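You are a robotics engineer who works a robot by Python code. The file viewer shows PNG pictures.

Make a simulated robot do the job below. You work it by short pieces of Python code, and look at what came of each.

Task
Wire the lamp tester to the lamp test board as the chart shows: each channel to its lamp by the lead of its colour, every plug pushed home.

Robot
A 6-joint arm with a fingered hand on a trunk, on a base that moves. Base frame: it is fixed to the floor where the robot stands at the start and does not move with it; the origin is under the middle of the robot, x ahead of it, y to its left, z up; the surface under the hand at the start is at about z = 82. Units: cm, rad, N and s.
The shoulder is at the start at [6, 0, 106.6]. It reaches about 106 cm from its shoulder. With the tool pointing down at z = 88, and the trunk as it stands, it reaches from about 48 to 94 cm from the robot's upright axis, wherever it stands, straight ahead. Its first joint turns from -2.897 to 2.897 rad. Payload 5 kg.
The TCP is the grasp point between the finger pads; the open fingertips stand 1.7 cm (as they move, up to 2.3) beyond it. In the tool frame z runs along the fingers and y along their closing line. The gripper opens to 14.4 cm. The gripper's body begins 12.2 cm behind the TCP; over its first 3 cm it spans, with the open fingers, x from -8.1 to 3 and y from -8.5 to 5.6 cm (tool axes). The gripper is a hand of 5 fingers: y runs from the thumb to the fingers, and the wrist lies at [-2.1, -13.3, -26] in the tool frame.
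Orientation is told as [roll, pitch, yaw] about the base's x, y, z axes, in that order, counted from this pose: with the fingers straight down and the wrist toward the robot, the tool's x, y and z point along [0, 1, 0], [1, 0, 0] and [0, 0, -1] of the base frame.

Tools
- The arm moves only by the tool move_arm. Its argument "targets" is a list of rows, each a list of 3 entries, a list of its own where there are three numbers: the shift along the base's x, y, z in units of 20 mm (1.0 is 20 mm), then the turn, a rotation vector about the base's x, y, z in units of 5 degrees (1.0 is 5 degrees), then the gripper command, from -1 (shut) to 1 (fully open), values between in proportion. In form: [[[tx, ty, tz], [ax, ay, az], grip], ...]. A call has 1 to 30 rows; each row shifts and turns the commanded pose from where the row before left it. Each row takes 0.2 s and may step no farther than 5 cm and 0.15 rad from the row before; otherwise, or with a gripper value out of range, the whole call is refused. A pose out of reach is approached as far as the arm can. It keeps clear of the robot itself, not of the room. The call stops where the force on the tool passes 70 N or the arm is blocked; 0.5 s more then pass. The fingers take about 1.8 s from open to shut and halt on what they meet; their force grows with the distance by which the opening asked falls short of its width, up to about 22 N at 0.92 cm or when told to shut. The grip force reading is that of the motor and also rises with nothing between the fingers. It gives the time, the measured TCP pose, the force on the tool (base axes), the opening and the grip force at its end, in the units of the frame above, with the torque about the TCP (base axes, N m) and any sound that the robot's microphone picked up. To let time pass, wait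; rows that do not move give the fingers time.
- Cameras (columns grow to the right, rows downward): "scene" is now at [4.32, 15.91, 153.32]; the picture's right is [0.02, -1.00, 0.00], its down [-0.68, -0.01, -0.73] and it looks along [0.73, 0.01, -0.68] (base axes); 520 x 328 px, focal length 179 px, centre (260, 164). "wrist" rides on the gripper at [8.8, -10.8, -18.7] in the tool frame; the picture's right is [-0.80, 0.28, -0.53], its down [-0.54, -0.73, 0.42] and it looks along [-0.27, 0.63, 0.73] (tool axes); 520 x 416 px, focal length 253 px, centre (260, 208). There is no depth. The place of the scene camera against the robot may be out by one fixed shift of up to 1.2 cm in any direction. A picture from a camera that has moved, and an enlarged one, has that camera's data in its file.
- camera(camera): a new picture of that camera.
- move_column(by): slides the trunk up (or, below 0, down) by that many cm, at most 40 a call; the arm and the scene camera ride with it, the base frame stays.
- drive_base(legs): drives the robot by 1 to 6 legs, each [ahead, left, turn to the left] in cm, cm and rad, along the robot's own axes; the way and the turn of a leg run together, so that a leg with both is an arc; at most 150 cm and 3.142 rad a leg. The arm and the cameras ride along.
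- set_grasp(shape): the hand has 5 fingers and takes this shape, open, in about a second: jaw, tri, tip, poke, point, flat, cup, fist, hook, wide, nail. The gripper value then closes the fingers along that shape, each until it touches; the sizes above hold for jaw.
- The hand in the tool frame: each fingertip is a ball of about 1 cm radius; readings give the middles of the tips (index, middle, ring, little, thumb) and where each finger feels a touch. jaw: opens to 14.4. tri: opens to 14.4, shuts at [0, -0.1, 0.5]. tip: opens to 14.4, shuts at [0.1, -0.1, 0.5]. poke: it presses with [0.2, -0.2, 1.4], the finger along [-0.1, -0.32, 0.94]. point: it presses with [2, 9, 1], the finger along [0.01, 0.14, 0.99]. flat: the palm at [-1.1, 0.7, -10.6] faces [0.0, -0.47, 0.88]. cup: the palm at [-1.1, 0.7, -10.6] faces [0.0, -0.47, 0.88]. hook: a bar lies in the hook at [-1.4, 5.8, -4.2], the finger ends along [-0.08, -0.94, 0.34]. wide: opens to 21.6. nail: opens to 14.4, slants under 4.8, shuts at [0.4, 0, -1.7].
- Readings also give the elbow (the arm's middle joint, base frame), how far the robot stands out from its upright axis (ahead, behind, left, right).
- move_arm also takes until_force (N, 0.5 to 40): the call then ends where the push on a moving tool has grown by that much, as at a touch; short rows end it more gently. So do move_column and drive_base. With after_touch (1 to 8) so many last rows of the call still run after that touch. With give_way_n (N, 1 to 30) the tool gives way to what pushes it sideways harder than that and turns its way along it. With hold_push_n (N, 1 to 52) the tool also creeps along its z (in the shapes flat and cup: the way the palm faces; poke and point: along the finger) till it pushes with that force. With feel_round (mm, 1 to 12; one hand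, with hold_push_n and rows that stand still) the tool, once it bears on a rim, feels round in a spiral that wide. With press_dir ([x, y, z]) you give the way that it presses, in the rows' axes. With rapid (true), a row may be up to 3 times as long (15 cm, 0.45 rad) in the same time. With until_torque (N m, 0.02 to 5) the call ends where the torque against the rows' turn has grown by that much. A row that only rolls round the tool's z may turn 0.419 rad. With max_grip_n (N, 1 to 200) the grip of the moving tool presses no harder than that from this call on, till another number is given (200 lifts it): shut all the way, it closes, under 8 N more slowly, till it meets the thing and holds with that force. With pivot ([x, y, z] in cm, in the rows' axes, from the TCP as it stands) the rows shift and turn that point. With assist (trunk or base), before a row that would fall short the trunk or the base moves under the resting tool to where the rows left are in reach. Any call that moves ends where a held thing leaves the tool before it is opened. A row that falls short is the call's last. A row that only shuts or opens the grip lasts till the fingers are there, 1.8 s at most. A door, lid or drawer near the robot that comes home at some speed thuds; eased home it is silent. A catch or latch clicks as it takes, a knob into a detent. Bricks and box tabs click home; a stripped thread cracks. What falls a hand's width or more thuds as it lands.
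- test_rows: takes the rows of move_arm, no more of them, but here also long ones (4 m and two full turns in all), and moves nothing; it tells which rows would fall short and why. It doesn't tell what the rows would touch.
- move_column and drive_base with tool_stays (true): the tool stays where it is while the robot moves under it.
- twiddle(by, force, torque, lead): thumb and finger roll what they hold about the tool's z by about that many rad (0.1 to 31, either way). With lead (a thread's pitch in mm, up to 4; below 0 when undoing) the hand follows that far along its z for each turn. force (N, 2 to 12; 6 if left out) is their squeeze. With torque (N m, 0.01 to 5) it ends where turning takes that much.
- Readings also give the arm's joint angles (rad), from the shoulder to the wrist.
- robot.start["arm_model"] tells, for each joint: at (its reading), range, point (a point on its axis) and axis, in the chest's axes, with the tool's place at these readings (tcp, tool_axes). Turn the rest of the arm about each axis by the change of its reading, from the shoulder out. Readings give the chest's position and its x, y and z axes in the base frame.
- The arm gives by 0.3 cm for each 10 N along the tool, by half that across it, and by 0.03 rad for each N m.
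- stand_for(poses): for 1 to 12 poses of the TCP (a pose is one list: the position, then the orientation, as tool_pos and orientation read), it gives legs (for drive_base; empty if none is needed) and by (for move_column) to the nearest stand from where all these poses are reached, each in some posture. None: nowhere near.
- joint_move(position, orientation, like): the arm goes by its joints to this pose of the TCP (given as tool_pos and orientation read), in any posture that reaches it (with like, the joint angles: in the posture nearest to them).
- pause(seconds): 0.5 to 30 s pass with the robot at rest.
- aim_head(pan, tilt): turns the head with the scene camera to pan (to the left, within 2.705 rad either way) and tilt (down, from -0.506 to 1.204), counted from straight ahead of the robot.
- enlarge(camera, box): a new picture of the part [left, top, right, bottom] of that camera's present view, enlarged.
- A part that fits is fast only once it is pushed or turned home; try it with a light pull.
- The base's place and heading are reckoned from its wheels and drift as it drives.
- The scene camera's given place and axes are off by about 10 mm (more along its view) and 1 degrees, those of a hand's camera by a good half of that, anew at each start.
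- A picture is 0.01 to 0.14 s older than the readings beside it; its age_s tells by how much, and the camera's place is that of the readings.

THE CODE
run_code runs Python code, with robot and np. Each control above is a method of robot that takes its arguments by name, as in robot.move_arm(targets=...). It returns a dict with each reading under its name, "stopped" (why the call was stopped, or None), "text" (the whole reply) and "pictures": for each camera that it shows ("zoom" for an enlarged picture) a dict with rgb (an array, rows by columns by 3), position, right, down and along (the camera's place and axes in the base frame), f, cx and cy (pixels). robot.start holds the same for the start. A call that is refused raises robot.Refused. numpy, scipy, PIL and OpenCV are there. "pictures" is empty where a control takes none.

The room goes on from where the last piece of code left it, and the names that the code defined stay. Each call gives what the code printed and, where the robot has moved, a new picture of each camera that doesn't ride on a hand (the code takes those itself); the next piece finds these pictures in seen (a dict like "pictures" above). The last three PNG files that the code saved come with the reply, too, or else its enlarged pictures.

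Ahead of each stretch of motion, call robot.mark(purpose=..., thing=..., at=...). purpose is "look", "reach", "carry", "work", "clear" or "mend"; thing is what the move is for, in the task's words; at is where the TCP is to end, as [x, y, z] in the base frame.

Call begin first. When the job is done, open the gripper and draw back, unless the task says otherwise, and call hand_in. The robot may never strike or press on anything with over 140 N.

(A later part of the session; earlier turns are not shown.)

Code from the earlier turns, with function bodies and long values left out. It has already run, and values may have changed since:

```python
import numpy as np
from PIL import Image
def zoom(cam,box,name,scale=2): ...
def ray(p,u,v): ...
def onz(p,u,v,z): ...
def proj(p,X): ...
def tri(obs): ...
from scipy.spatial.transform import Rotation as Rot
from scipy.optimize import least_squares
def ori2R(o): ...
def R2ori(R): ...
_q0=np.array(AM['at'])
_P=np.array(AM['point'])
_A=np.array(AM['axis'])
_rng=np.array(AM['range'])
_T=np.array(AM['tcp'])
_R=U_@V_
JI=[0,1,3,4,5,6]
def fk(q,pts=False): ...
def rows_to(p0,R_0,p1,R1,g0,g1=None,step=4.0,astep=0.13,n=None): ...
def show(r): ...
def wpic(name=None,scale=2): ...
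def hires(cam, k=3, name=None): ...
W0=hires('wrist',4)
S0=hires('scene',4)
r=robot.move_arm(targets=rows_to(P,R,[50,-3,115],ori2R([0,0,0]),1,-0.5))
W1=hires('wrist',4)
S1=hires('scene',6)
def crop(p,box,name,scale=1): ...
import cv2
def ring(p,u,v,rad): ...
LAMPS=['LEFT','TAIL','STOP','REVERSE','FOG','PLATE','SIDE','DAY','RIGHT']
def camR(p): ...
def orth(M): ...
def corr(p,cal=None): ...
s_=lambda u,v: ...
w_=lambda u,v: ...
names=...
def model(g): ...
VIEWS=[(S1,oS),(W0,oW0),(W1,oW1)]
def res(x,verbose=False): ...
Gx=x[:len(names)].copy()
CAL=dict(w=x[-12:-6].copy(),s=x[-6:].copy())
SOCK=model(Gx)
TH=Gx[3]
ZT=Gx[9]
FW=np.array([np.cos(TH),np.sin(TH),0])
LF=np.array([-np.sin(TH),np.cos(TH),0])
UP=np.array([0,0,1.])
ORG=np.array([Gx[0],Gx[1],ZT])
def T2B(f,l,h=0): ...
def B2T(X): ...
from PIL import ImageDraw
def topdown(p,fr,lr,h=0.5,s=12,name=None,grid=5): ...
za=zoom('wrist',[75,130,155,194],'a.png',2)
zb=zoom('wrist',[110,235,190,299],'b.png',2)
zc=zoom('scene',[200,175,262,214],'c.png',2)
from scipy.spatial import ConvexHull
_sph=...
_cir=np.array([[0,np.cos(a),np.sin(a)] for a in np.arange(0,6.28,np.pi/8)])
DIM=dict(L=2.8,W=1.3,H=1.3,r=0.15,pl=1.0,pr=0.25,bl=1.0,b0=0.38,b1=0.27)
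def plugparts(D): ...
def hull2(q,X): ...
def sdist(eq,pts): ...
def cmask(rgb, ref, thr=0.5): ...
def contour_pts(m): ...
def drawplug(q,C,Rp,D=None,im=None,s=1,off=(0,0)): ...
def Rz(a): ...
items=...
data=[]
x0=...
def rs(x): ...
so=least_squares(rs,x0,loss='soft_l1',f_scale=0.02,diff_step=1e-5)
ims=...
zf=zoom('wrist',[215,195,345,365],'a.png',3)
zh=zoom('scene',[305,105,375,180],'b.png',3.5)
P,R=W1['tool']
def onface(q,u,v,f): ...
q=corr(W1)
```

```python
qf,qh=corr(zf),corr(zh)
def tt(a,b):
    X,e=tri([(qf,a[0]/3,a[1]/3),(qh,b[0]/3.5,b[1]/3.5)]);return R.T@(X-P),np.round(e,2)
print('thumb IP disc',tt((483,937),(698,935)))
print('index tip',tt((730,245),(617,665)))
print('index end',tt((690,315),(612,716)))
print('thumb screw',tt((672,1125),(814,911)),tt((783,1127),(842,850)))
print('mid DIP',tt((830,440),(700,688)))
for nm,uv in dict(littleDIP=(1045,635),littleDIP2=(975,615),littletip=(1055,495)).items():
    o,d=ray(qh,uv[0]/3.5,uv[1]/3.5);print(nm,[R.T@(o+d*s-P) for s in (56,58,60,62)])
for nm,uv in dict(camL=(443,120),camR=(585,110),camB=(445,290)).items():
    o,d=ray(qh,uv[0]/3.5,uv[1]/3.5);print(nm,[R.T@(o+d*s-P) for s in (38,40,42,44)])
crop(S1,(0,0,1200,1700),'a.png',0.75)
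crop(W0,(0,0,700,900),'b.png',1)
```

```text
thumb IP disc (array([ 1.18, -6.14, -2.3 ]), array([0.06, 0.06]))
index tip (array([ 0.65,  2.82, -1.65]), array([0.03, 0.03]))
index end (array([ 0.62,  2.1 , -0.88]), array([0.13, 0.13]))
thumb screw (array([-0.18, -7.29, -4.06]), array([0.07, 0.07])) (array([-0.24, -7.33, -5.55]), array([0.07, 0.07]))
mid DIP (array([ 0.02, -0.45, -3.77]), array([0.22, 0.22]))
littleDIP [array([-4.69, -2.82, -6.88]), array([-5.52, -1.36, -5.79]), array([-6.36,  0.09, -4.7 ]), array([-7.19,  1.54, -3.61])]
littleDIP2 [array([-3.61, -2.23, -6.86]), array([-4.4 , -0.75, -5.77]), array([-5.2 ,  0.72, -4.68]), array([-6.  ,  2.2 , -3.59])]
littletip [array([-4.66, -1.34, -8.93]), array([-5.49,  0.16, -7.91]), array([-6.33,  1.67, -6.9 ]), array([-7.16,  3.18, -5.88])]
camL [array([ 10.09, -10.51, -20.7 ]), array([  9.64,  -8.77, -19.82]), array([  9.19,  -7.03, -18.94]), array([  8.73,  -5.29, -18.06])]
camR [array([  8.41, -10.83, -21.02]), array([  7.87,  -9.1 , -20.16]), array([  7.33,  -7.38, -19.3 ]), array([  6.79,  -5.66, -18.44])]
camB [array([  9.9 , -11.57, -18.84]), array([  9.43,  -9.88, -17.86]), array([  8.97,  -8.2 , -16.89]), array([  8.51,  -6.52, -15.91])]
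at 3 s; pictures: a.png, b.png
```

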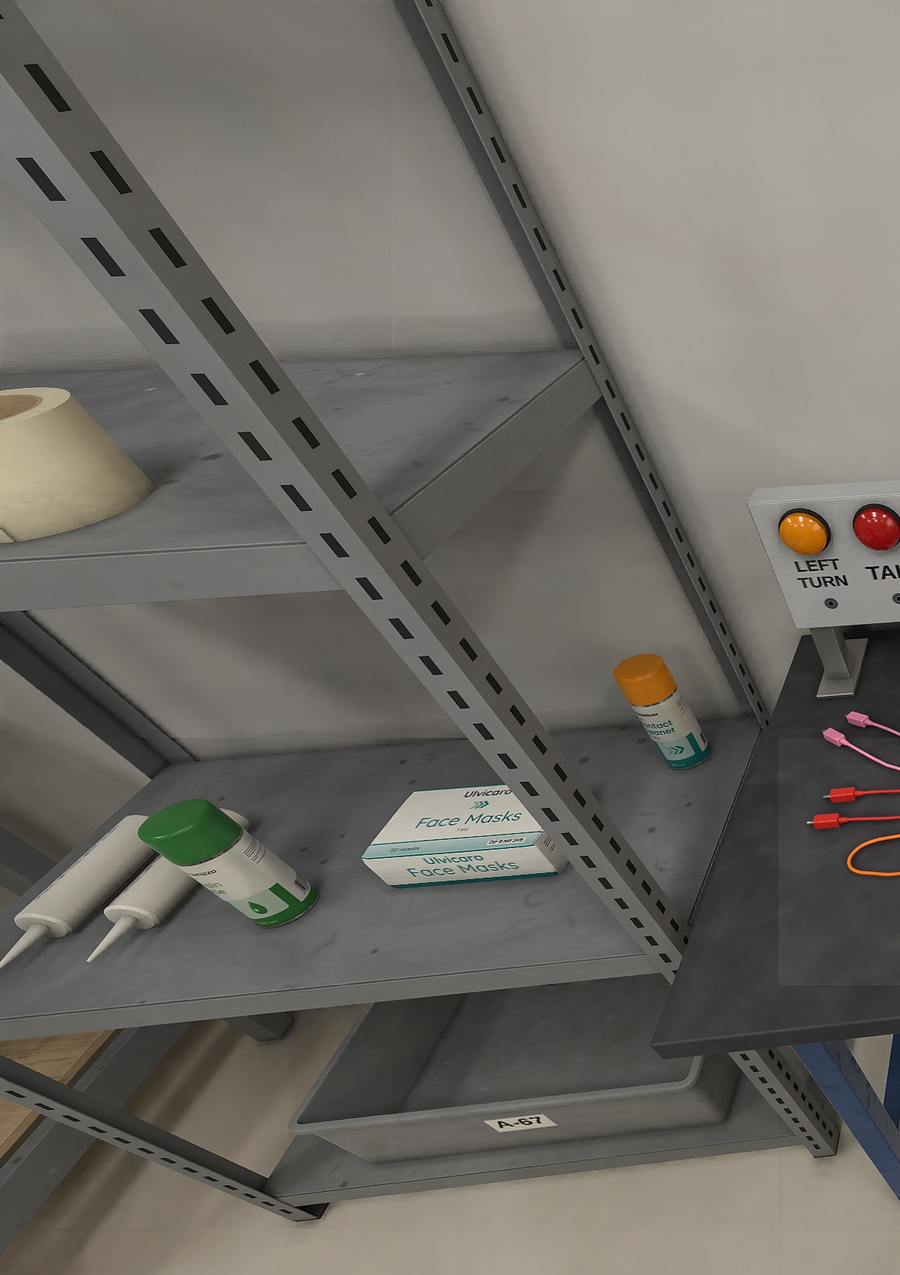

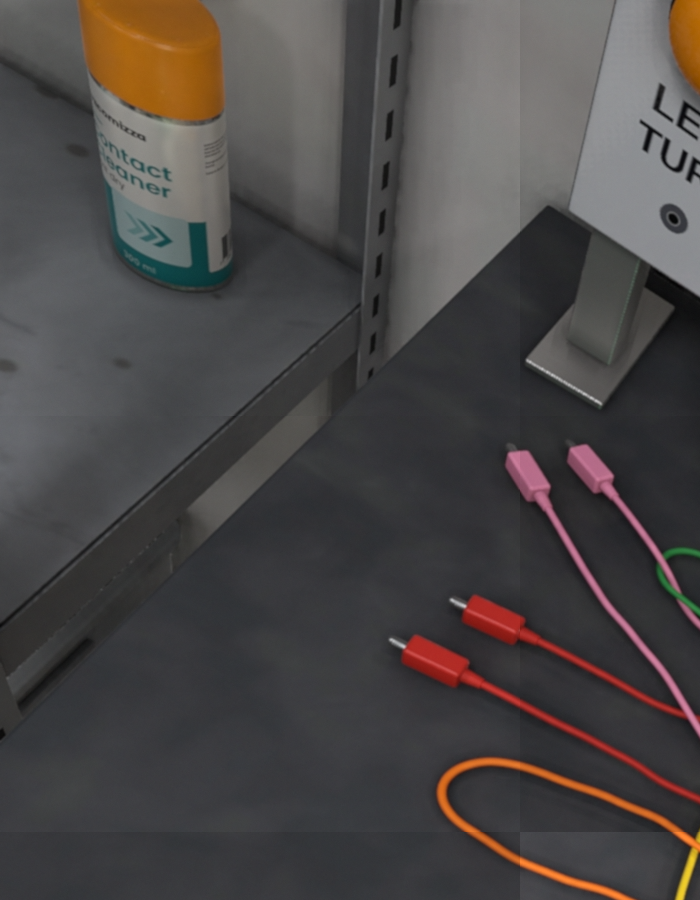

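```python
q=corr(S1)
k=1/0.75
print('front post foot',B2T(onz(q,835*k,1155*k,0)),B2T(onz(q,818*k,1158*k,0)))
X,e=tri([(q,757*k,717*k),(corr(W0),360,285)]);print('lower shelf back corner',B2T(X),e)
lsh=B2T(onz(q,835*k,1155*k,0))[1]
def onside(q,u,v,l):
    o,d=ray(q,u,v);return o+d*(l-(o-ORG)@LF)/(d@LF)
for uv in ((585,358),(392,514),(603,398),(428,556),(0,0),(690,935)): print(uv,B2T(onside(q,uv[0]*k,uv[1]*k,lsh)))
# chart: left edge, and the top right corner seen at the start
print('chart left edge',B2T(onside(q,1740+327/1.6,660+320/1.6,-37)))
print('chart top right',B2T(onside(corr(S0),(340+523/1040*180)*4,(60+293/1040*180)*4,-79.3)))
# fast FK / IK
_An=[_A[i]/max(1e-9,np.linalg.norm(_A[i])) for i in range(7)]
def rod(a,t):
    K=np.array([[0,-a[2],a[1]],[a[2],0,-a[0]],[-a[1],a[0],0]]);return np.eye(3)+np.sin(t)*K+(1-np.cos(t))*K@K
def fkj(q):
    R=np.eye(3);t=np.zeros(3);P=[];A=[]
    for i in JI:
        P.append(R@_P[i]+t);A.append(R@_An[i])
        Ri=rod(_An[i],q[i]-_q0[i]);t=t+R@(_P[i]-Ri@_P[i]);R=R@Ri
    p=R@_T+t;P=np.array(P);A=np.array(A)
    return p,R@_R,P,np.r_[np.cross(A,p-P).T,A.T*30]
def ik(p,Rt,q,it=40):
    q=np.array(q,float)
    for _ in range(it):
        pp,RR,P,J=fkj(q);e=np.r_[p-pp,Rot.from_matrix(Rt@RR.T).as_rotvec()*30]
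        if np.linalg.norm(e)<0.02: return q,True
        dq=J.T@np.linalg.solve(J@J.T+0.5*np.eye(6),e);m=np.abs(dq).max()
        q[JI]+=dq*min(1,0.4/m)
    return q,False
def margin(q): return min(min(q[i]-_rng[i,0],_rng[i,1]-q[i]) for i in JI)
rs_=np.random.RandomState(0)
def ikall(p,Rt,n=24):
    S=[]
    for _ in range(n):
        q=np.array([-np.arctan2(p[1],p[0]-6),0.3,0,1.4,*rs_.uniform(-3,3,3)])
        q,ok=ik(p,Rt,q)
        q[4:]=(q[4:]+np.pi)%(2*np.pi)-np.pi
        if ok and q[3]>0 and abs(q[0])<2 and not any(np.abs(q-s).max()<0.05 for s in S): S.append(q)
    return S
def chest(stand):
    f,l,hd,z=stand;o=T2B(f,l);o[2]=z;return o,Rz(TH+hd)
def gripR(ang,t,roll=0,pitch=0):
    # plug points at 'ang' (table frame), tool leans back by t, rolled about the plug's axis
    a=TH+ang;Rp=Rz(a)@rod([0,1,0],pitch)@rod([1,0,0],roll)
    M=np.array([[np.cos(t),0,np.sin(t)],[0,-1,0],[np.sin(t),0,-np.cos(t)]]).T
    return Rp@M
PL0=dict(brown1=(-7,-8.1,0),brown2=(-7,-12.3,0),orange1=(-28.2,-1.5,-83.5),orange2=(-24,-1.2,-83.6),green1=(-19.3,-2.7,-116),green2=(-15.5,-4,-111),purple1=(-39.8,-13.1,169),purple2=(-40.1,-17.5,-173),yellow1=(-38.3,16.4,-172),yellow2=(-37.9,12.2,-172),blue1=(-37.5,-27,-162),blue2=(-36.3,-30.7,-155),red1=(-17.4,32.5,90),red2=(-21.4,33.7,88),pink1=(-3.7,33,55),pink2=(-7,35.5,48),white=(2,-56,-63))
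def survey(stand,t=np.radians(35)):
    o,Rc=chest(stand)
    L={k:(T2B(f,l,1),gripR(np.radians(a),t)) for k,(f,l,a) in PL0.items() if not k.endswith('2')}
    for s in (1,9,'LEFT','FOG','RIGHT'): L[s]=(SOCK[s]-FW*2,gripR(0,t))
    for k,(p,Rt) in L.items():
        S=ikall(Rc.T@(p-o),Rc.T@Rt,16)
        print(k,[ (str(s[JI].round(1)),round(margin(s),2)) for s in S])
survey((-85,0,0,106.6))
```

```text
front post foot [-26.08  55.07 -81.75] [-26.23  58.   -81.75]
lower shelf back corner [ 13.74  54.44 -12.17] [np.float64(0.15362667771812316), np.float64(0.1536266777181234)]
(585, 358) [15.1  55.07 40.67]
(392, 514) [-21.87  55.07  40.8 ]
(603, 398) [14.87 55.07 36.35]
(428, 556) [-21.37  55.07  36.78]
(0, 0) [-22.95  55.07  70.58]
(690, 935) [-22.86  55.07 -16.56]
chart left edge [-22.37 -37.    19.82]
chart top right [-24.89 -79.3   34.97]
brown1 [('[-0.1  0.7  1.7 -1.6  0.8  2.8]', np.float64(0.24)), ('[-0.1  0.7  1.7  2.  -0.8  0.1]', np.float64(0.84))]
orange1 [('[-0.3  0.9  1.4 -2.8 -2.1  1.2]', np.float64(0.04)), ('[-0.3  0.9  1.4 -1.1  2.1  2.9]', np.float64(0.08))]
green1 []
purple1 [('[ 0.5  0.8  1.5 -0.2  1.9 -2.5]', np.float64(0.53)), ('[ 0.5  0.8  1.5 -2.1 -1.9  1.9]', np.float64(0.78))]
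yellow1 [('[-0.1  0.8  1.6 -2.  -1.7  2. ]', np.float64(0.88)), ('[-0.1  0.8  1.6  0.1  1.7 -2.2]', np.float64(0.76))]
blue1 [('[ 0.5  1.1  1.  -2.1 -2.4  1.9]', np.float64(0.42)), ('[ 0.5  1.1  1.  -0.9  2.4 -3.1]', np.float64(-0.13))]
red1 [('[-0.3  0.6  1.9  2.1  0.4 -1.7]', np.float64(0.67)), ('[-0.3  0.6  1.9 -0.8 -0.4  1.6]', np.float64(0.67))]
pink1 [('[-0.5  0.8  1.5  1.7 -0.4 -0.4]', np.float64(1.06)), ('[-0.5  0.8  1.5 -1.6  0.4  2.6]', np.float64(0.41))]
white []
1 [('[-0.5  1.   1.1 -1.3  1.4  2.4]', np.float64(0.63)), ('[-0.5  1.   1.1  2.6 -1.4  0. ]', np.float64(0.3))]
9 [('[ 0.1  0.8  1.5  2.  -0.7 -0.3]', np.float64(0.83)), ('[ 0.1  0.8  1.5 -1.5  0.7  2.5]', np.float64(0.49))]
LEFT []
FOG [('[-0.2  0.8  1.2 -1.3  1.1  2.2]', np.float64(0.8)), ('[-0.2  0.8  1.2  2.5 -1.1 -0.3]', np.float64(0.4))]
RIGHT [('[ 0.3  0.9  1.1 -1.1  0.7  1.9]', np.float64(1.08)), ('[ 0.3  0.9  1.1  2.5 -0.7 -0.9]', np.float64(0.41))]
at 3 s; pictures: none, as the robot has not moved
```

```python
def survey2(stand,t=np.radians(35),roll=0):
    o,Rc=chest(stand)
    L={k:(T2B(f,l,1),gripR(np.radians(a),t)) for k,(f,l,a) in PL0.items() if not k.endswith('2')}
    for s in (1,9,'LEFT','FOG','RIGHT'): L[s]=(SOCK[s]-FW*2,gripR(0,t,roll))
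    out=[]
    for k,(p,Rt) in L.items():
        S=ikall(Rc.T@(p-o),Rc.T@Rt,10)
        out.append('%s:%s'%(k,'/'.join('%.1f'%margin(s) for s in sorted(S,key=lambda s:s[5]))))
    print(stand,' '.join(out))
for st in [(-80,0,0,106.6),(-80,0,0,117),(-80,10,0,117),(-80,-10,0,117),(-80,0,0,96),(-75,0,0,117),(-80,-35,0,112)]: survey2(st)
crop(S1,(800,1150,2700,1968),'a.png',0.8)
```

```text
(-80, 0, 0, 106.6) brown1:0.7/0.1 orange1:-0.0/-0.0 green1:0.1/0.1 purple1:0.7/0.5 yellow1:0.8/0.8 blue1:0.6/-0.0 red1:0.5/0.5 pink1:0.9/0.2 white: 1:0.3/0.5 9:0.8/0.3 LEFT: FOG:0.5/0.7 RIGHT:0.6/1.0
(-80, 0, 0, 117) brown1:0.7/-0.1 orange1:-0.1/-0.1 green1:0.2/0.2 purple1:0.6/0.5 yellow1:0.8/0.7 blue1:0.5/0.1 red1:0.6/0.3 pink1:0.9/-0.1 white: 1:0.4/0.3 9:0.9/0.0 LEFT: FOG:0.6/0.4 RIGHT:0.9/0.6
(-80, 10, 0, 117) brown1:0.7/-0.1 orange1:-0.3/-0.1 green1:0.3/0.3 purple1:0.6/0.4 yellow1:0.7/0.6 blue1:0.5/-0.1 red1:0.5/0.5 pink1:0.8/0.2 white: 1:0.6/0.2 9:1.0/0.0 LEFT:0.3/0.7 FOG:0.8/0.4 RIGHT:0.7/0.9
(-80, -10, 0, 117) brown1:0.8/-0.1 orange1:0.1/-0.1 green1: purple1:0.7/0.6 yellow1:0.9/0.8 blue1:0.5/0.3 red1:0.7/0.1 pink1:1.0/0.2 white: 1:0.2/0.5 9:0.9/0.1 LEFT: FOG:0.5/0.5 RIGHT:0.9/0.5
(-80, 0, 0, 96) brown1:0.7/0.4 orange1:0.1/0.2 green1: purple1:0.8/0.5 yellow1:0.8/0.8 blue1:0.3/-0.0 red1:0.5/0.5 pink1:0.9/0.7 white: 1:0.2/0.7 9:0.7/0.7 LEFT: FOG:0.3/0.9 RIGHT:0.3/1.2
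(-75, 0, 0, 117) brown1:0.6/0.0 orange1:-0.1/-0.0 green1:0.4/-0.1 purple1:0.6/0.5 yellow1:0.7/0.7 blue1:0.3/0.1 red1:0.4/0.2 pink1:0.8/0.0 white: 1:0.5/0.2 9:0.7/-0.1 LEFT:0.1/0.7 FOG:0.7/0.3 RIGHT:1.0/0.4
(-80, -35, 0, 112) brown1:0.3/0.3 orange1: green1: purple1:0.6/0.6 yellow1:0.8/1.0 blue1:0.7/0.6 red1:1.0/0.7 pink1: white: 1: 9:0.5/0.3 LEFT: FOG: RIGHT:0.5/0.5
at 3 s; pictures: a.png
```

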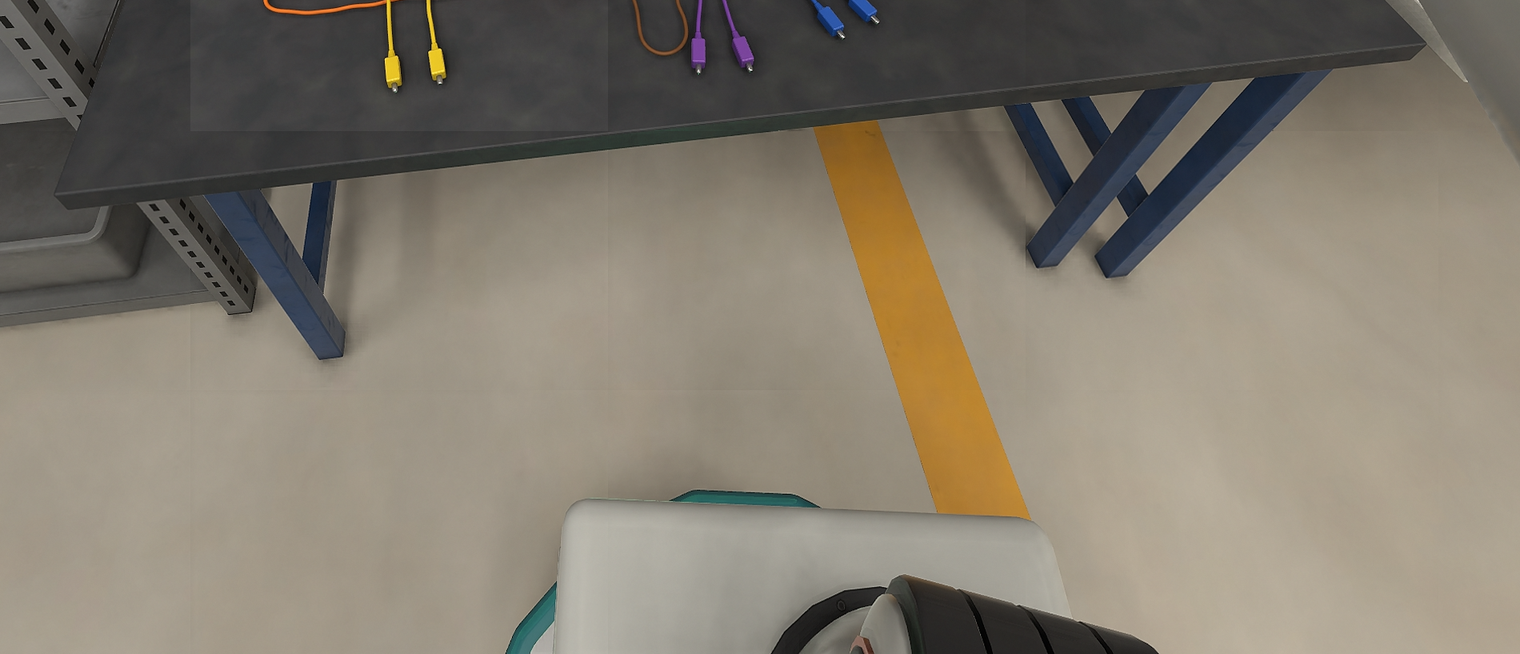

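```python
def gripM(t,opt='A'):
    # tool axes (columns) in the plug frame (x along the pin, z up)
    if opt=='A': return np.array([[np.cos(t),0,np.sin(t)],[0,-1,0],[np.sin(t),0,-np.cos(t)]]).T
    return np.array([[-np.cos(t),0,-np.sin(t)],[0,1,0],[np.sin(t),0,-np.cos(t)]]).T
def gripR(ang,t,roll=0,opt='A'): return Rz(TH+ang)@rod([1,0,0],roll)@gripM(t,opt)
def survey3(stand,t,opt,roll=0):
    o,Rc=chest(stand);t=np.radians(t)
    L={k:(T2B(f,l,1),gripR(np.radians(a),t,0,opt)) for k,(f,l,a) in PL0.items() if not k.endswith('2')}
    for s in (1,5,9,'LEFT','FOG','RIGHT'): L[s]=(SOCK[s]-FW*2,gripR(0,t,np.radians(roll),opt))
    print(stand,opt,roll)
    for k,(p,Rt) in L.items():
        S=ikall(Rc.T@(p-o),Rc.T@Rt,12)
        print('  ',k,'  '.join('%s %.2f'%(s[JI].round(1),margin(s)) for s in sorted(S,key=lambda s:-s[5])))
survey3((-76,0,0,106.6),35,'A',15)
survey3((-76,0,0,106.6),55,'B',0)
print(np.linalg.det(gripM(.5,'A')),np.linalg.det(gripM(.5,'B')))
for uv in ((345,357),(1030,265)): print(B2T(onz(corr(S1),800+uv[0]/.8,1150+uv[1]/.8,0)))
```

```text
(-76, 0, 0, 106.6) A 15
   brown1 [-0.1  0.5  2.  -1.7  0.8  3. ] 0.01  [-0.1  0.5  2.   1.8 -0.8  0.3] 0.52
   orange1 [-0.3  0.7  1.7 -0.9  1.8  3.1] -0.12  [-0.3  0.7  1.7 -2.9 -1.8  1.1] -0.04
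   green1 [-0.1  1.1  1.  -1.   2.4  3. ] 0.03  [-0.1  1.1  1.  -2.3 -2.4  1.7] 0.43
   purple1 [ 0.6  0.6  1.8 -0.2  1.8 -2.5] 0.50  [ 0.6  0.6  1.8 -2.2 -1.8  1.7] 0.66
   yellow1 [-0.1  0.6  1.9  0.2  1.6 -2.3] 0.65  [-0.1  0.6  1.9 -2.  -1.6  1.8] 0.65
   blue1 [ 0.6  0.9  1.4 -0.7  2.1 -3. ] 0.01  [ 0.6  0.9  1.4 -2.4 -2.1  1.6] 0.47
   red1 [-0.4  0.5  2.2  2.5  0.4 -2. ] 0.39  [-0.4  0.5  2.2 -0.4 -0.4  1.3] 0.39
   pink1 [-0.5  0.7  1.8 -2.   0.4  3. ] 0.03  [-0.5  0.7  1.8  1.4 -0.4  0.1] 0.75
   white 
   1 [-0.5  0.7  1.6 -1.2  1.   2.7] 0.31  [-0.5  0.7  1.6  2.5 -1.   0.1] 0.34
   5 [-0.2  0.5  1.9 -1.2  0.7  2.7] 0.31  [-0.2  0.5  1.9  2.3 -0.7 -0.1] 0.61
   9 [ 0.2  0.5  1.8 -1.1  0.4  2.4] 0.58  [ 0.2  0.5  1.8  2.2 -0.4 -0.5] 0.66
   LEFT [-0.6  0.9  1.  -1.1  1.4  2.3] 0.69  [-0.6  0.9  1.   2.9 -1.4 -0. ] 0.01
   FOG [-0.1  0.5  1.6 -1.   0.8  2.3] 0.69  [-0.1  0.5  1.6  2.6 -0.8 -0.4] 0.31
   RIGHT [ 0.4  0.6  1.4 -0.5  0.6  1.6] 1.15  [ 0.4  0.6  1.4  2.9 -0.6 -1.3] -0.03
(-76, 0, 0, 106.6) B 0
   brown1 [0.5 0.6 2.  1.3 1.1 2.3] 0.58  [ 0.5  0.6  2.  -1.2 -1.1 -0.3] 0.58
   orange1 [-0.6  0.4  2.5 -2.   1.2  1.3] 0.07  [-0.6  0.4  2.5  1.8 -1.2 -1.1] 0.07
   green1 [-0.4  0.7  1.8 -1.6  1.5  0.9] 0.72  [-0.4  0.7  1.8  2.4 -1.5 -1.4] 0.48
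   purple1 [ 0.1  0.7  1.8 -1.2  2.   1. ] 0.74  [ 0.1  0.7  1.8 -3.  -2.  -0.9] -0.18
   yellow1 [-0.6  0.8  1.6 -1.1  2.3  0.9] 0.60  [-0.6  0.8  1.6 -2.6 -2.3 -0.6] 0.26
   blue1 [ 0.2  0.6  2.  -1.5  1.6  1. ] 0.59  [ 0.2  0.6  2.   2.6 -1.6 -1.2] 0.29
   red1 [-0.2  1.   1.2  0.2  2.   2. ] 0.82  [-0.2  1.   1.2 -1.6 -2.   0.3] 0.82
   pink1 [-0.1  1.   1.2  0.7  1.5  2.5] 0.53  [-0.1  1.   1.2 -1.5 -1.5  0.2] 1.05
   white [0.7 1.  1.2 1.9 0.4 2.8] 0.19  [ 0.7  1.   1.2 -1.  -0.4 -0.1] 1.02
   1 [-0.2  0.6  2.   2.   0.8  2.3] 0.59  [-0.2  0.6  2.  -0.8 -0.8 -0.4] 0.59
   5 [0.3 0.6 1.9 1.5 1.  2.4] 0.61  [ 0.3  0.6  1.9 -1.1 -1.  -0.2] 0.63
   9 [0.6 0.8 1.6 1.  1.3 2.5] 0.52  [ 0.6  0.8  1.6 -1.4 -1.3  0.1] 0.96
   LEFT [-0.4  0.6  1.7  1.9  0.4  2.8] 0.25  [-0.4  0.6  1.7 -1.  -0.4 -0.2] 0.89
   FOG [0.2 0.5 1.8 1.3 1.  2.7] 0.28  [ 0.2  0.5  1.8 -1.3 -1.   0.1] 0.80
   RIGHT [0.7 1.  1.  0.7 1.6 2.8] 0.23  [ 0.7  1.   1.  -1.5 -1.6  0.6] 0.93
1.0 1.0
[-35.    38.61 -81.75]
[-34.58 -78.13 -81.75]
at 3 s; pictures: none, as the robot has not moved
```

```python
tgt=T2B(-77,0)[:2];cur=np.array(r['robot x, y, heading']);dth=TH-cur[2]
v=Rz(-(cur[2]+dth/2))[:2,:2]@(tgt-cur[:2])
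print(v,dth)
robot.mark(purpose='reach',thing='plug of the brown lead',at=T2B(-7,-8.1,1).tolist())
r=robot.drive_base(legs=[[float(v[0]),float(v[1]),float(dth)]]);show(r);print(r['robot x, y, heading'])
r=robot.set_grasp(shape='tip');print(r['text'])
def state():
    global ST
    ST=robot.camera(camera='wrist');return ST
def pose(r): return np.array(r['tool_pos'],float),ori2R(r['orientation'])
def WH(k=4):
    W=hires('wrist',k);W['tool']=pose(r);W['q']=np.array(r['joint angles']);return W
W2=WH();S2=hires('scene',6)
Image.fromarray(W2['rgb']).resize((1560,1248),Image.LANCZOS).save('a.png')
crop(S2,(700,600,2900,1700),'b.png',0.75)
```

```text
[17.61 14.23] 0.15855092116339173
t 5.2 pos [65.54, 20.17, 114.82] ori [0.001, -0.002, 0.156] F [0.1, 0.6, 0.6] T [0.0, 0.01, -0.01] w 3.47 gf 0.1 stop None
[15.84, 15.43, 0.158]
clock: 6.1
tool_pos: [65.59, 20.2, 114.8]
orientation: [0.001, -0.002, 0.156]
contact_force: [0.1, -0.2, -0.9]
wrist_torque: [-0.03, 0.02, -0.02]
gripper_width: 13.95
grasp_force: 0.1
shape: tip
fingertips: [[0.1, 8.02, 0.41], [-1.4, -0.5, -6.65], [-3.51, -1.01, -7.82], [-5.26, -1.08, -8.8], [0.04, -8.11, 0.41]]
joint angles: [0.175, -0.398, 0.0, 2.059, -0.119, 0.988, -0.496]
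elbow: [11.38, 16.5, 140.54]
trunk travel left (down, up): [-47.5, 11.5]
robot x, y, heading: [15.85, 15.44, 0.158]
stands out: [59.4, 31.9, 31.9, 31.9]
chest position: [15.7, 15.47, 106.5]
chest axes: [[0.9877, 0.1562, -0.0002], [-0.1562, 0.9877, -0.0003], [0.0002, 0.0004, 1.0]]
head pan, tilt: [0.016, 0.752]
at 6 s; pictures: scene, a.png, b.png
```

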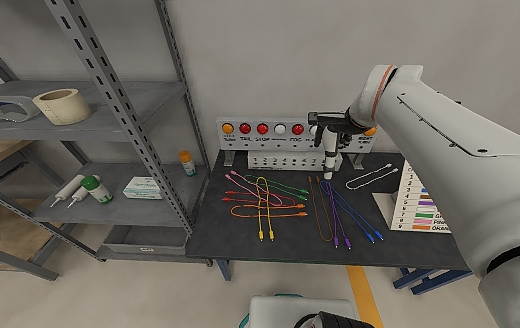

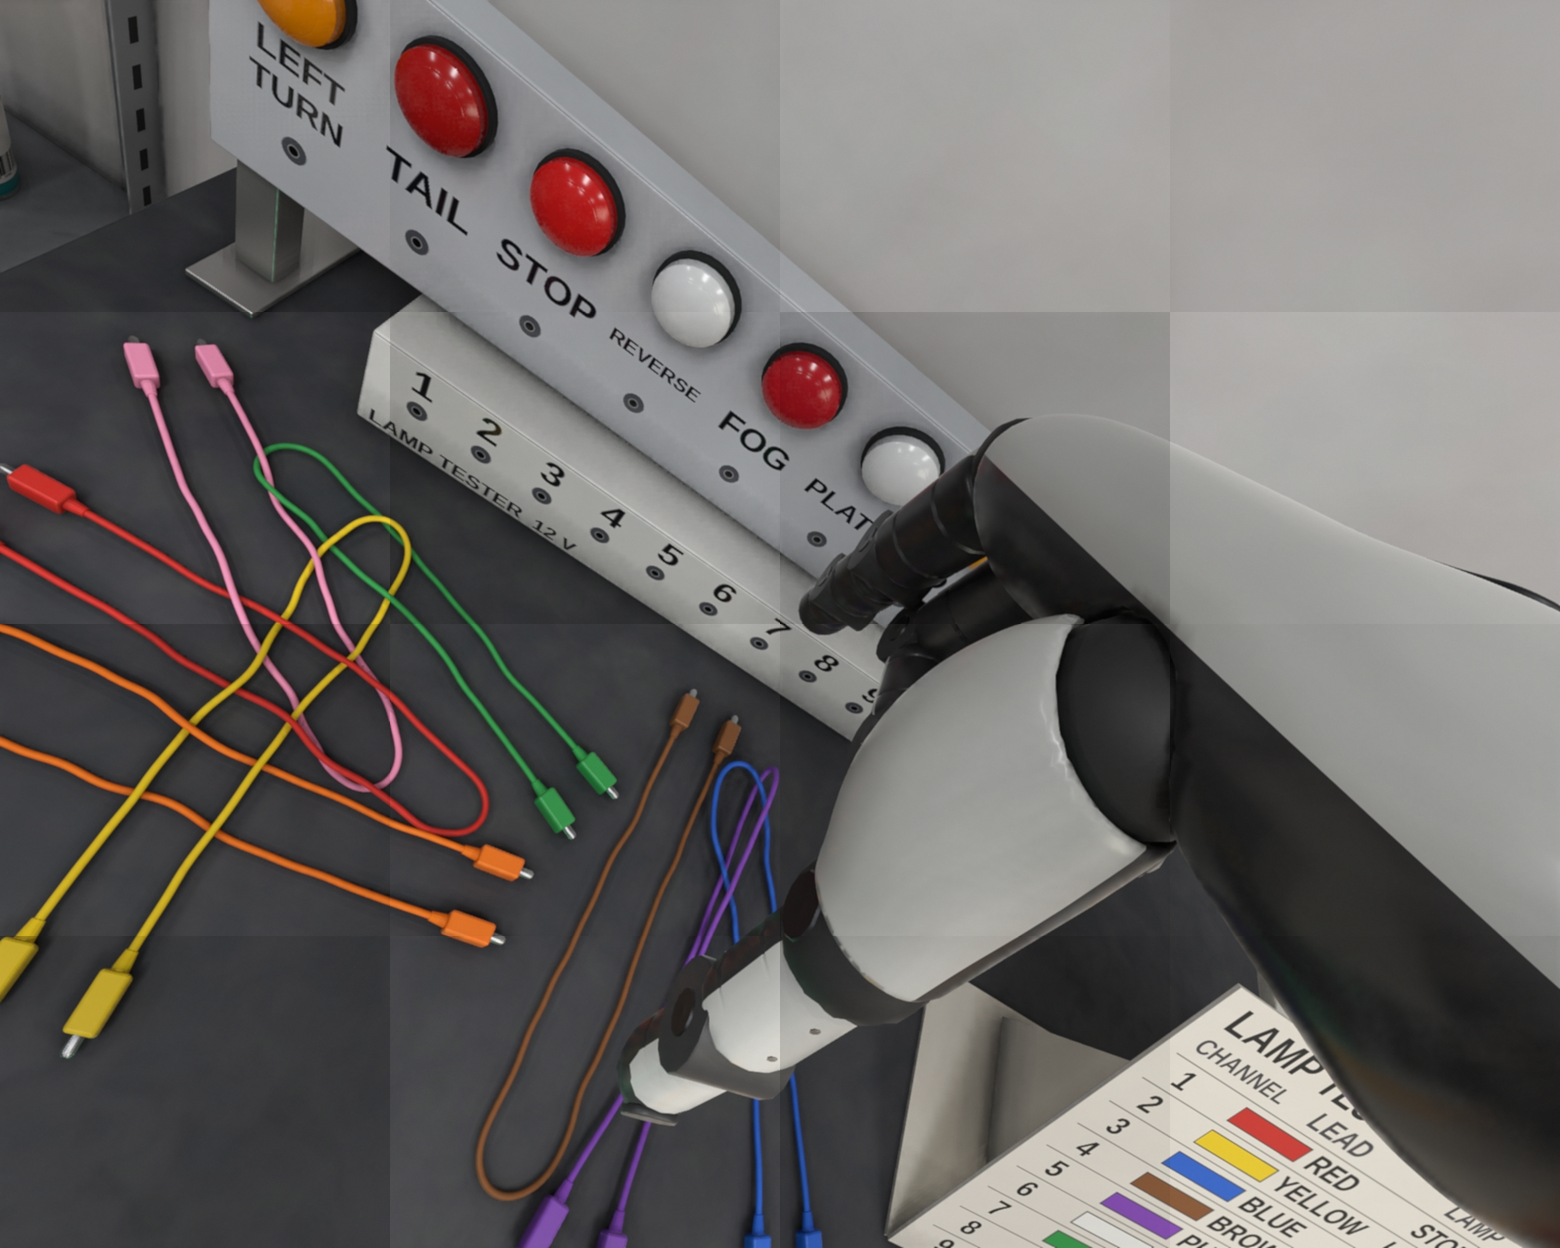

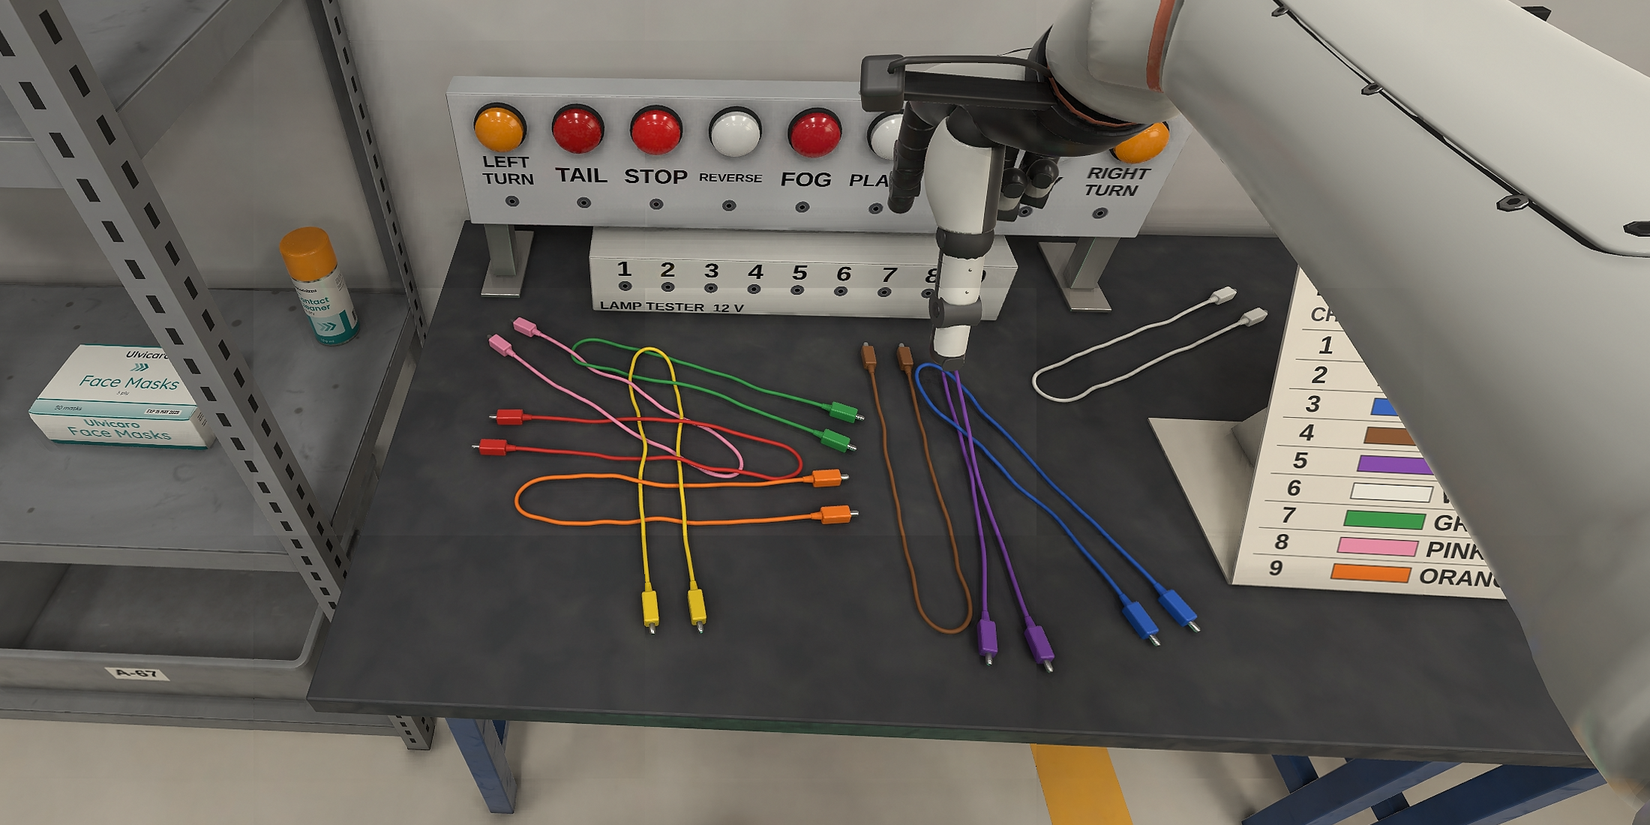

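```python
KEYS=list(range(1,10))+LAMPS
def facepatch(q,X,half=1.5,s=30):
    g=np.arange(-half,half+1e-6,1/s);Hh,Ll=np.meshgrid(-g,-g,indexing='ij')
    Y=X+Ll[...,None]*LF+Hh[...,None]*UP
    uv=(proj(q,Y)-0.5).astype(np.float32)
    if uv[...,0].min()<0 or uv[...,1].min()<0 or uv[...,0].max()>q['rgb'].shape[1]-1 or uv[...,1].max()>q['rgb'].shape[0]-1 or (X-q['position'])@q['along']<5: return None
    return cv2.remap(q['rgb'],uv[...,0],uv[...,1],cv2.INTER_CUBIC)
_g=np.arange(-0.9,0.9+1e-6,1/30);_rr=np.hypot(*np.meshgrid(_g,_g))
TPL=cv2.GaussianBlur(np.where(_rr<0.27,0.05,np.where(_rr<0.35,0.6,np.where(_rr<0.68,0.35,1.0))).astype(np.float32),(0,0),2)
def findsock(q,X,half=2.0,thr=0.88):
    pt=facepatch(q,X,half)
    if pt is None: return None
    m=cv2.matchTemplate(cv2.cvtColor(pt,cv2.COLOR_RGB2GRAY).astype(np.float32),TPL,cv2.TM_CCOEFF_NORMED)
    j,i=np.unravel_index(m.argmax(),m.shape)
    if m[j,i]<thr or min(i,j)<1 or max(i,j)>m.shape[0]-2: return None
    di=(m[j,i-1]-m[j,i+1])/(2*(m[j,i-1]-2*m[j,i]+m[j,i+1]));dj=(m[j-1,i]-m[j+1,i])/(2*(m[j-1,i]-2*m[j,i]+m[j+1,i]))
    c=(m.shape[0]-1)/2
    return X-LF*(i+di-c)/30-UP*(j+dj-c)/30,m[j,i]
def detect(p,half=2.0,q=None,verbose=False):
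    q=corr(p) if q is None else q;o={}
    for k in KEYS:
        f=findsock(q,SOCK[k],half)
        if f is not None:
            o[k]=proj(q,f[0])
            if verbose: print(k,(B2T(f[0])-B2T(SOCK[k]))[1:].round(2),round(float(f[1]),2),end='; ')
    if verbose: print()
    return o
oW2=detect(W2,2.6,verbose=True);oS2=detect(S2,2.6,verbose=True)
for p,o in VIEWS: o.update(detect(p,verbose=True))
Image.fromarray(np.hstack([facepatch(corr(W1),SOCK[k],1.5,100) for k in (3,'FOG',8)])).save('a.png')
```

```text
8 [-0.63 -0.67] 0.88; 9 [-0.68 -0.7 ] 0.89; 


1 [-0.03  0.02] 0.89; 2 [-0.01  0.01] 0.89; 3 [-0.01 -0.01] 0.9; 4 [ 0.01 -0.02] 0.91; 5 [ 0.01 -0.03] 0.91; 6 [ 0.02 -0.05] 0.91; PLATE [ 0.04 -0.09] 0.88; 
1 [ 0.02 -0.03] 0.88; 2 [ 0.01 -0.03] 0.88; 5 [ 0.   -0.02] 0.89; 6 [-0.   -0.01] 0.89; 7 [-0.01 -0.01] 0.88; 8 [-0.02 -0.  ] 0.89; 9 [ 0.01 -0.  ] 0.9;
at 6 s; pictures: a.png
```

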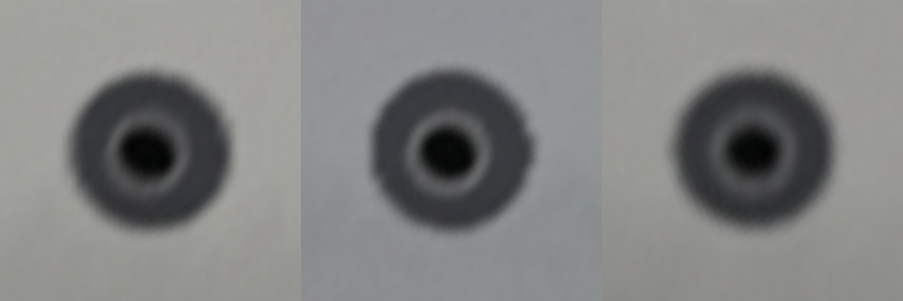

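```python
_g=np.arange(-1.0,1.0+1e-6,1/30);_rr=np.hypot(*np.meshgrid(_g,_g))
TPL=cv2.GaussianBlur(np.where(_rr<0.26,0.07,np.where(_rr<0.42,0.55,np.where(_rr<0.8,0.42,1.0))).astype(np.float32),(0,0),1.8)
oW2=detect(W2,2.8,verbose=True);oS2=detect(S2,2.8,verbose=True)
for p,o in VIEWS: o.update(detect(p,verbose=True))
for p,o in VIEWS: p['stand']=0
W2['stand']=S2['stand']=1
VIEWS+=[(W2,oW2),(S2,oS2)]
STAND=1;DRIFT={0:np.zeros(3)}
ZTOUCH=[]
TIPOBS=[(zf,(0.26,2.92,-1.69),(730/3,245/3))]
def bundle(verbose=True):
    global Gx,CAL,SOCK,TH,ZT,FW,LF,ORG
    olds=sorted({p['stand'] for p,o in VIEWS}-{STAND});n=len(names);nv=len(VIEWS)
    def unpack(x): return x[:n],dict(w=x[n:n+6],s=x[n+6:n+12]),{s:x[n+12+3*i:n+15+3*i] for i,s in enumerate(olds)},x[n+12+3*len(olds):].reshape(nv,6)
    def f(x):
        g,cal,dr,pv=unpack(x);M=model(g);out=[]
        for (p,o),e in zip(VIEWS,pv):
            key='w' if 'tool' in p else 's'
            q=corr(p,{key:cal[key]+e*np.array([.07,.07,.07,.002,.002,.002])})
            X=np.array([M[k] for k in o]).reshape(-1,3)
            if p['stand']!=STAND:
                d=dr[p['stand']];X=(X-g[:3])@Rz(d[2]).T+g[:3]+[d[0],d[1],0]
            sg=np.array([0.6 if k in KEYS else 1.5 for k in o])[:,None]
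            out.append(((proj(q,X)-np.array(list(o.values())).reshape(-1,2))/sg).ravel())
        for p,t,uv in TIPOBS:
            q=corr(p,cal);P_,R_=p['tool'];X=P_+R_@np.array(t)
            out.append((proj(q,X)-uv)/(0.15*q['f']/22))
        out+=[pv.ravel(),cal['w'][:3]/0.4,cal['w'][3:]/0.008,cal['s'][:3]/1.0,cal['s'][3:]/0.015,[g[16],g[15]/0.2],[(g[9]-z)/0.15 for z in ZTOUCH]]
        for d in dr.values(): out.append(d/[2,2,0.03])
        return np.concatenate(out)
    x0=np.r_[Gx,CAL['w'],CAL['s'],np.concatenate([DRIFT.get(s,np.zeros(3)) for s in olds]),np.zeros(6*nv)]
    so=least_squares(f,x0,loss='soft_l1',f_scale=2,x_scale='jac')
    Gx,CAL,dr,pv=unpack(so.x);DRIFT.update(dr)
    SOCK=model(Gx);TH=Gx[3];ZT=Gx[9];FW=np.array([np.cos(TH),np.sin(TH),0]);LF=np.array([-np.sin(TH),np.cos(TH),0]);ORG=np.array([Gx[0],Gx[1],ZT])
    sd=np.sqrt(np.diag(np.linalg.pinv(so.jac.T@so.jac)))
    if verbose:
        print('cost',round(so.cost,1),'n',len(so.fun));print({k:(round(float(a),3),round(float(b),3)) for k,a,b in zip(names[:10],Gx,sd)})
        print('w',np.round(CAL['w'][:3],2),CAL['w'][3:]*1000,'s',CAL['s'][:3],CAL['s'][3:]*1000,'drift',DRIFT,'max view dev',np.abs(pv).max().round(2))
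bundle()
oW2.update(detect(W2,verbose=True));oS2.update(detect(S2,verbose=True))
topdown(S2,(-52,18),(-80,52),name='a.png')
print(B2T([15.85,15.44,0]))
```

```text
1 [-0.27 -0.51] 0.99; 2 [-0.31 -0.54] 0.99; 3 [-0.35 -0.56] 0.99; 4 [-0.4  -0.58] 0.99; 5 [-0.45 -0.6 ] 0.99; 6 [-0.51 -0.63] 0.99; 7 [-0.58 -0.65] 0.99; 8 [-0.63 -0.67] 0.99; 9 [-0.68 -0.7 ] 0.99; LEFT [-0.2  -0.36] 0.98; TAIL [-0.23 -0.38] 0.98; STOP [-0.31 -0.41] 0.98; REVERSE [-0.37 -0.43] 0.99; FOG [-0.45 -0.46] 0.99; PLATE [-0.51 -0.49] 0.99; 
1 [-0.21 -0.08] 0.96; 2 [-0.21 -0.09] 0.94; 3 [-0.23 -0.11] 0.95; 4 [-0.25 -0.13] 0.94; 5 [-0.28 -0.14] 0.94; 6 [-0.3  -0.17] 0.94; 7 [-0.34 -0.19] 0.95; LEFT [-0.18 -0.02] 0.95; TAIL [-0.17 -0.04] 0.94; STOP [-0.2  -0.06] 0.95; REVERSE [-0.23 -0.09] 0.95; FOG [-0.27 -0.11] 0.95; PLATE [-0.29 -0.12] 0.95; RIGHT [-0.52 -0.2 ] 0.95; 
1 [-0.    0.01] 0.97; 2 [-0.  0.] 0.97; 3 [-0.  0.] 0.97; 4 [0. 0.] 0.96; 5 [-0. -0.] 0.96; 6 [-0. -0.] 0.96; 7 [-0.   -0.01] 0.96; 8 [-0.01 -0.01] 0.97; 9 [-0.   -0.02] 0.97; LEFT [0.01 0.  ] 0.96; TAIL [0.03 0.  ] 0.96; STOP [0.02 0.  ] 0.95; REVERSE [ 0.02 -0.01] 0.95; FOG [ 0.01 -0.01] 0.95; PLATE [ 0.03 -0.  ] 0.96; SIDE [-0.01 -0.01] 0.96; DAY [-0.03 -0.01] 0.97; RIGHT [-0.04 -0.01] 0.95; 
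1 [-0.03  0.02] 0.99; 2 [-0.01  0.01] 0.99; 3 [-0.01 -0.01] 0.99; 4 [ 0.01 -0.02] 0.99; 5 [ 0.01 -0.03] 0.99; 6 [ 0.02 -0.05] 0.99; LEFT [-0.03  0.03] 0.99; TAIL [-0.    0.01] 0.99; STOP [-0.01 -0.02] 0.99; REVERSE [ 0.   -0.04] 0.99; FOG [ 0.01 -0.06] 0.99; PLATE [ 0.04 -0.08] 0.99; 
1 [ 0.02 -0.02] 0.99; 2 [ 0.01 -0.02] 0.99; 3 [ 0.01 -0.02] 0.99; 4 [-0.   -0.01] 0.99; 5 [-0.   -0.01] 0.99; 6 [-0.   -0.01] 0.99; 7 [-0.01 -0.01] 0.99; 8 [-0.01 -0.  ] 0.99; 9 [ 0.01 -0.  ] 0.99; REVERSE [ 0.01 -0.02] 0.98; FOG [ 0.01 -0.01] 0.98; PLATE [ 0.03 -0.01] 0.99; SIDE [-0.01 -0.  ] 0.99; DAY [-0.02  0.01] 0.99; RIGHT [-0.01  0.01] 0.99; 
cost 17.3 n 255
{'x0': (92.521, 0.408), 'y0': (26.898, 0.231), 'z0': (85.933, 0.451), 'th': (0.147, 0.004), 'pt': (5.208, 0.028), 'dx': (5.021, 0.065), 'dy': (-0.007, 0.011), 'dz': (8.716, 0.067), 'pl': (8.615, 0.046), 'zt': (81.644, 0.481)}
w [ 0.14  0.19 -0.28] [4.21 4.3  1.3 ] s [ 0.8  -0.79  2.07] [  1.19 -16.87  -6.26] drift {0: array([0.38, 0.36, 0.  ])} max view dev 0.81
1 [ 0.04 -0.11] 0.99; 2 [ 0.03 -0.11] 0.99; 3 [ 0.02 -0.11] 0.99; 4 [ 0.02 -0.11] 0.99; 5 [ 0.01 -0.12] 0.99; 6 [ 0.01 -0.12] 0.99; 7 [ 0.   -0.12] 0.99; 8 [ 0.01 -0.12] 0.99; 9 [ 0.03 -0.12] 0.99; LEFT [ 0.05 -0.09] 0.98; TAIL [ 0.05 -0.09] 0.98; STOP [ 0.02 -0.09] 0.98; REVERSE [ 0.01 -0.1 ] 0.99; FOG [ 0.01 -0.1 ] 0.99; PLATE [ 0.03 -0.11] 0.99; 
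1 [0.04 0.03] 0.96; 2 [0.05 0.04] 0.95; 3 [0.04 0.03] 0.95; 4 [0.04 0.03] 0.95; 5 [0.04 0.03] 0.94; 6 [0.04 0.01] 0.94; 7 [0.03 0.01] 0.95; LEFT [0.02 0.03] 0.95; TAIL [0.05 0.03] 0.94; STOP [0.04 0.02] 0.95; REVERSE [0.04 0.02] 0.95; FOG [0.04 0.02] 0.95; PLATE [0.07 0.02] 0.96; RIGHT [ 0.02 -0.  ] 0.96; 
[-77.52  -0.08 -81.64]
at 6 s; pictures: a.png
```

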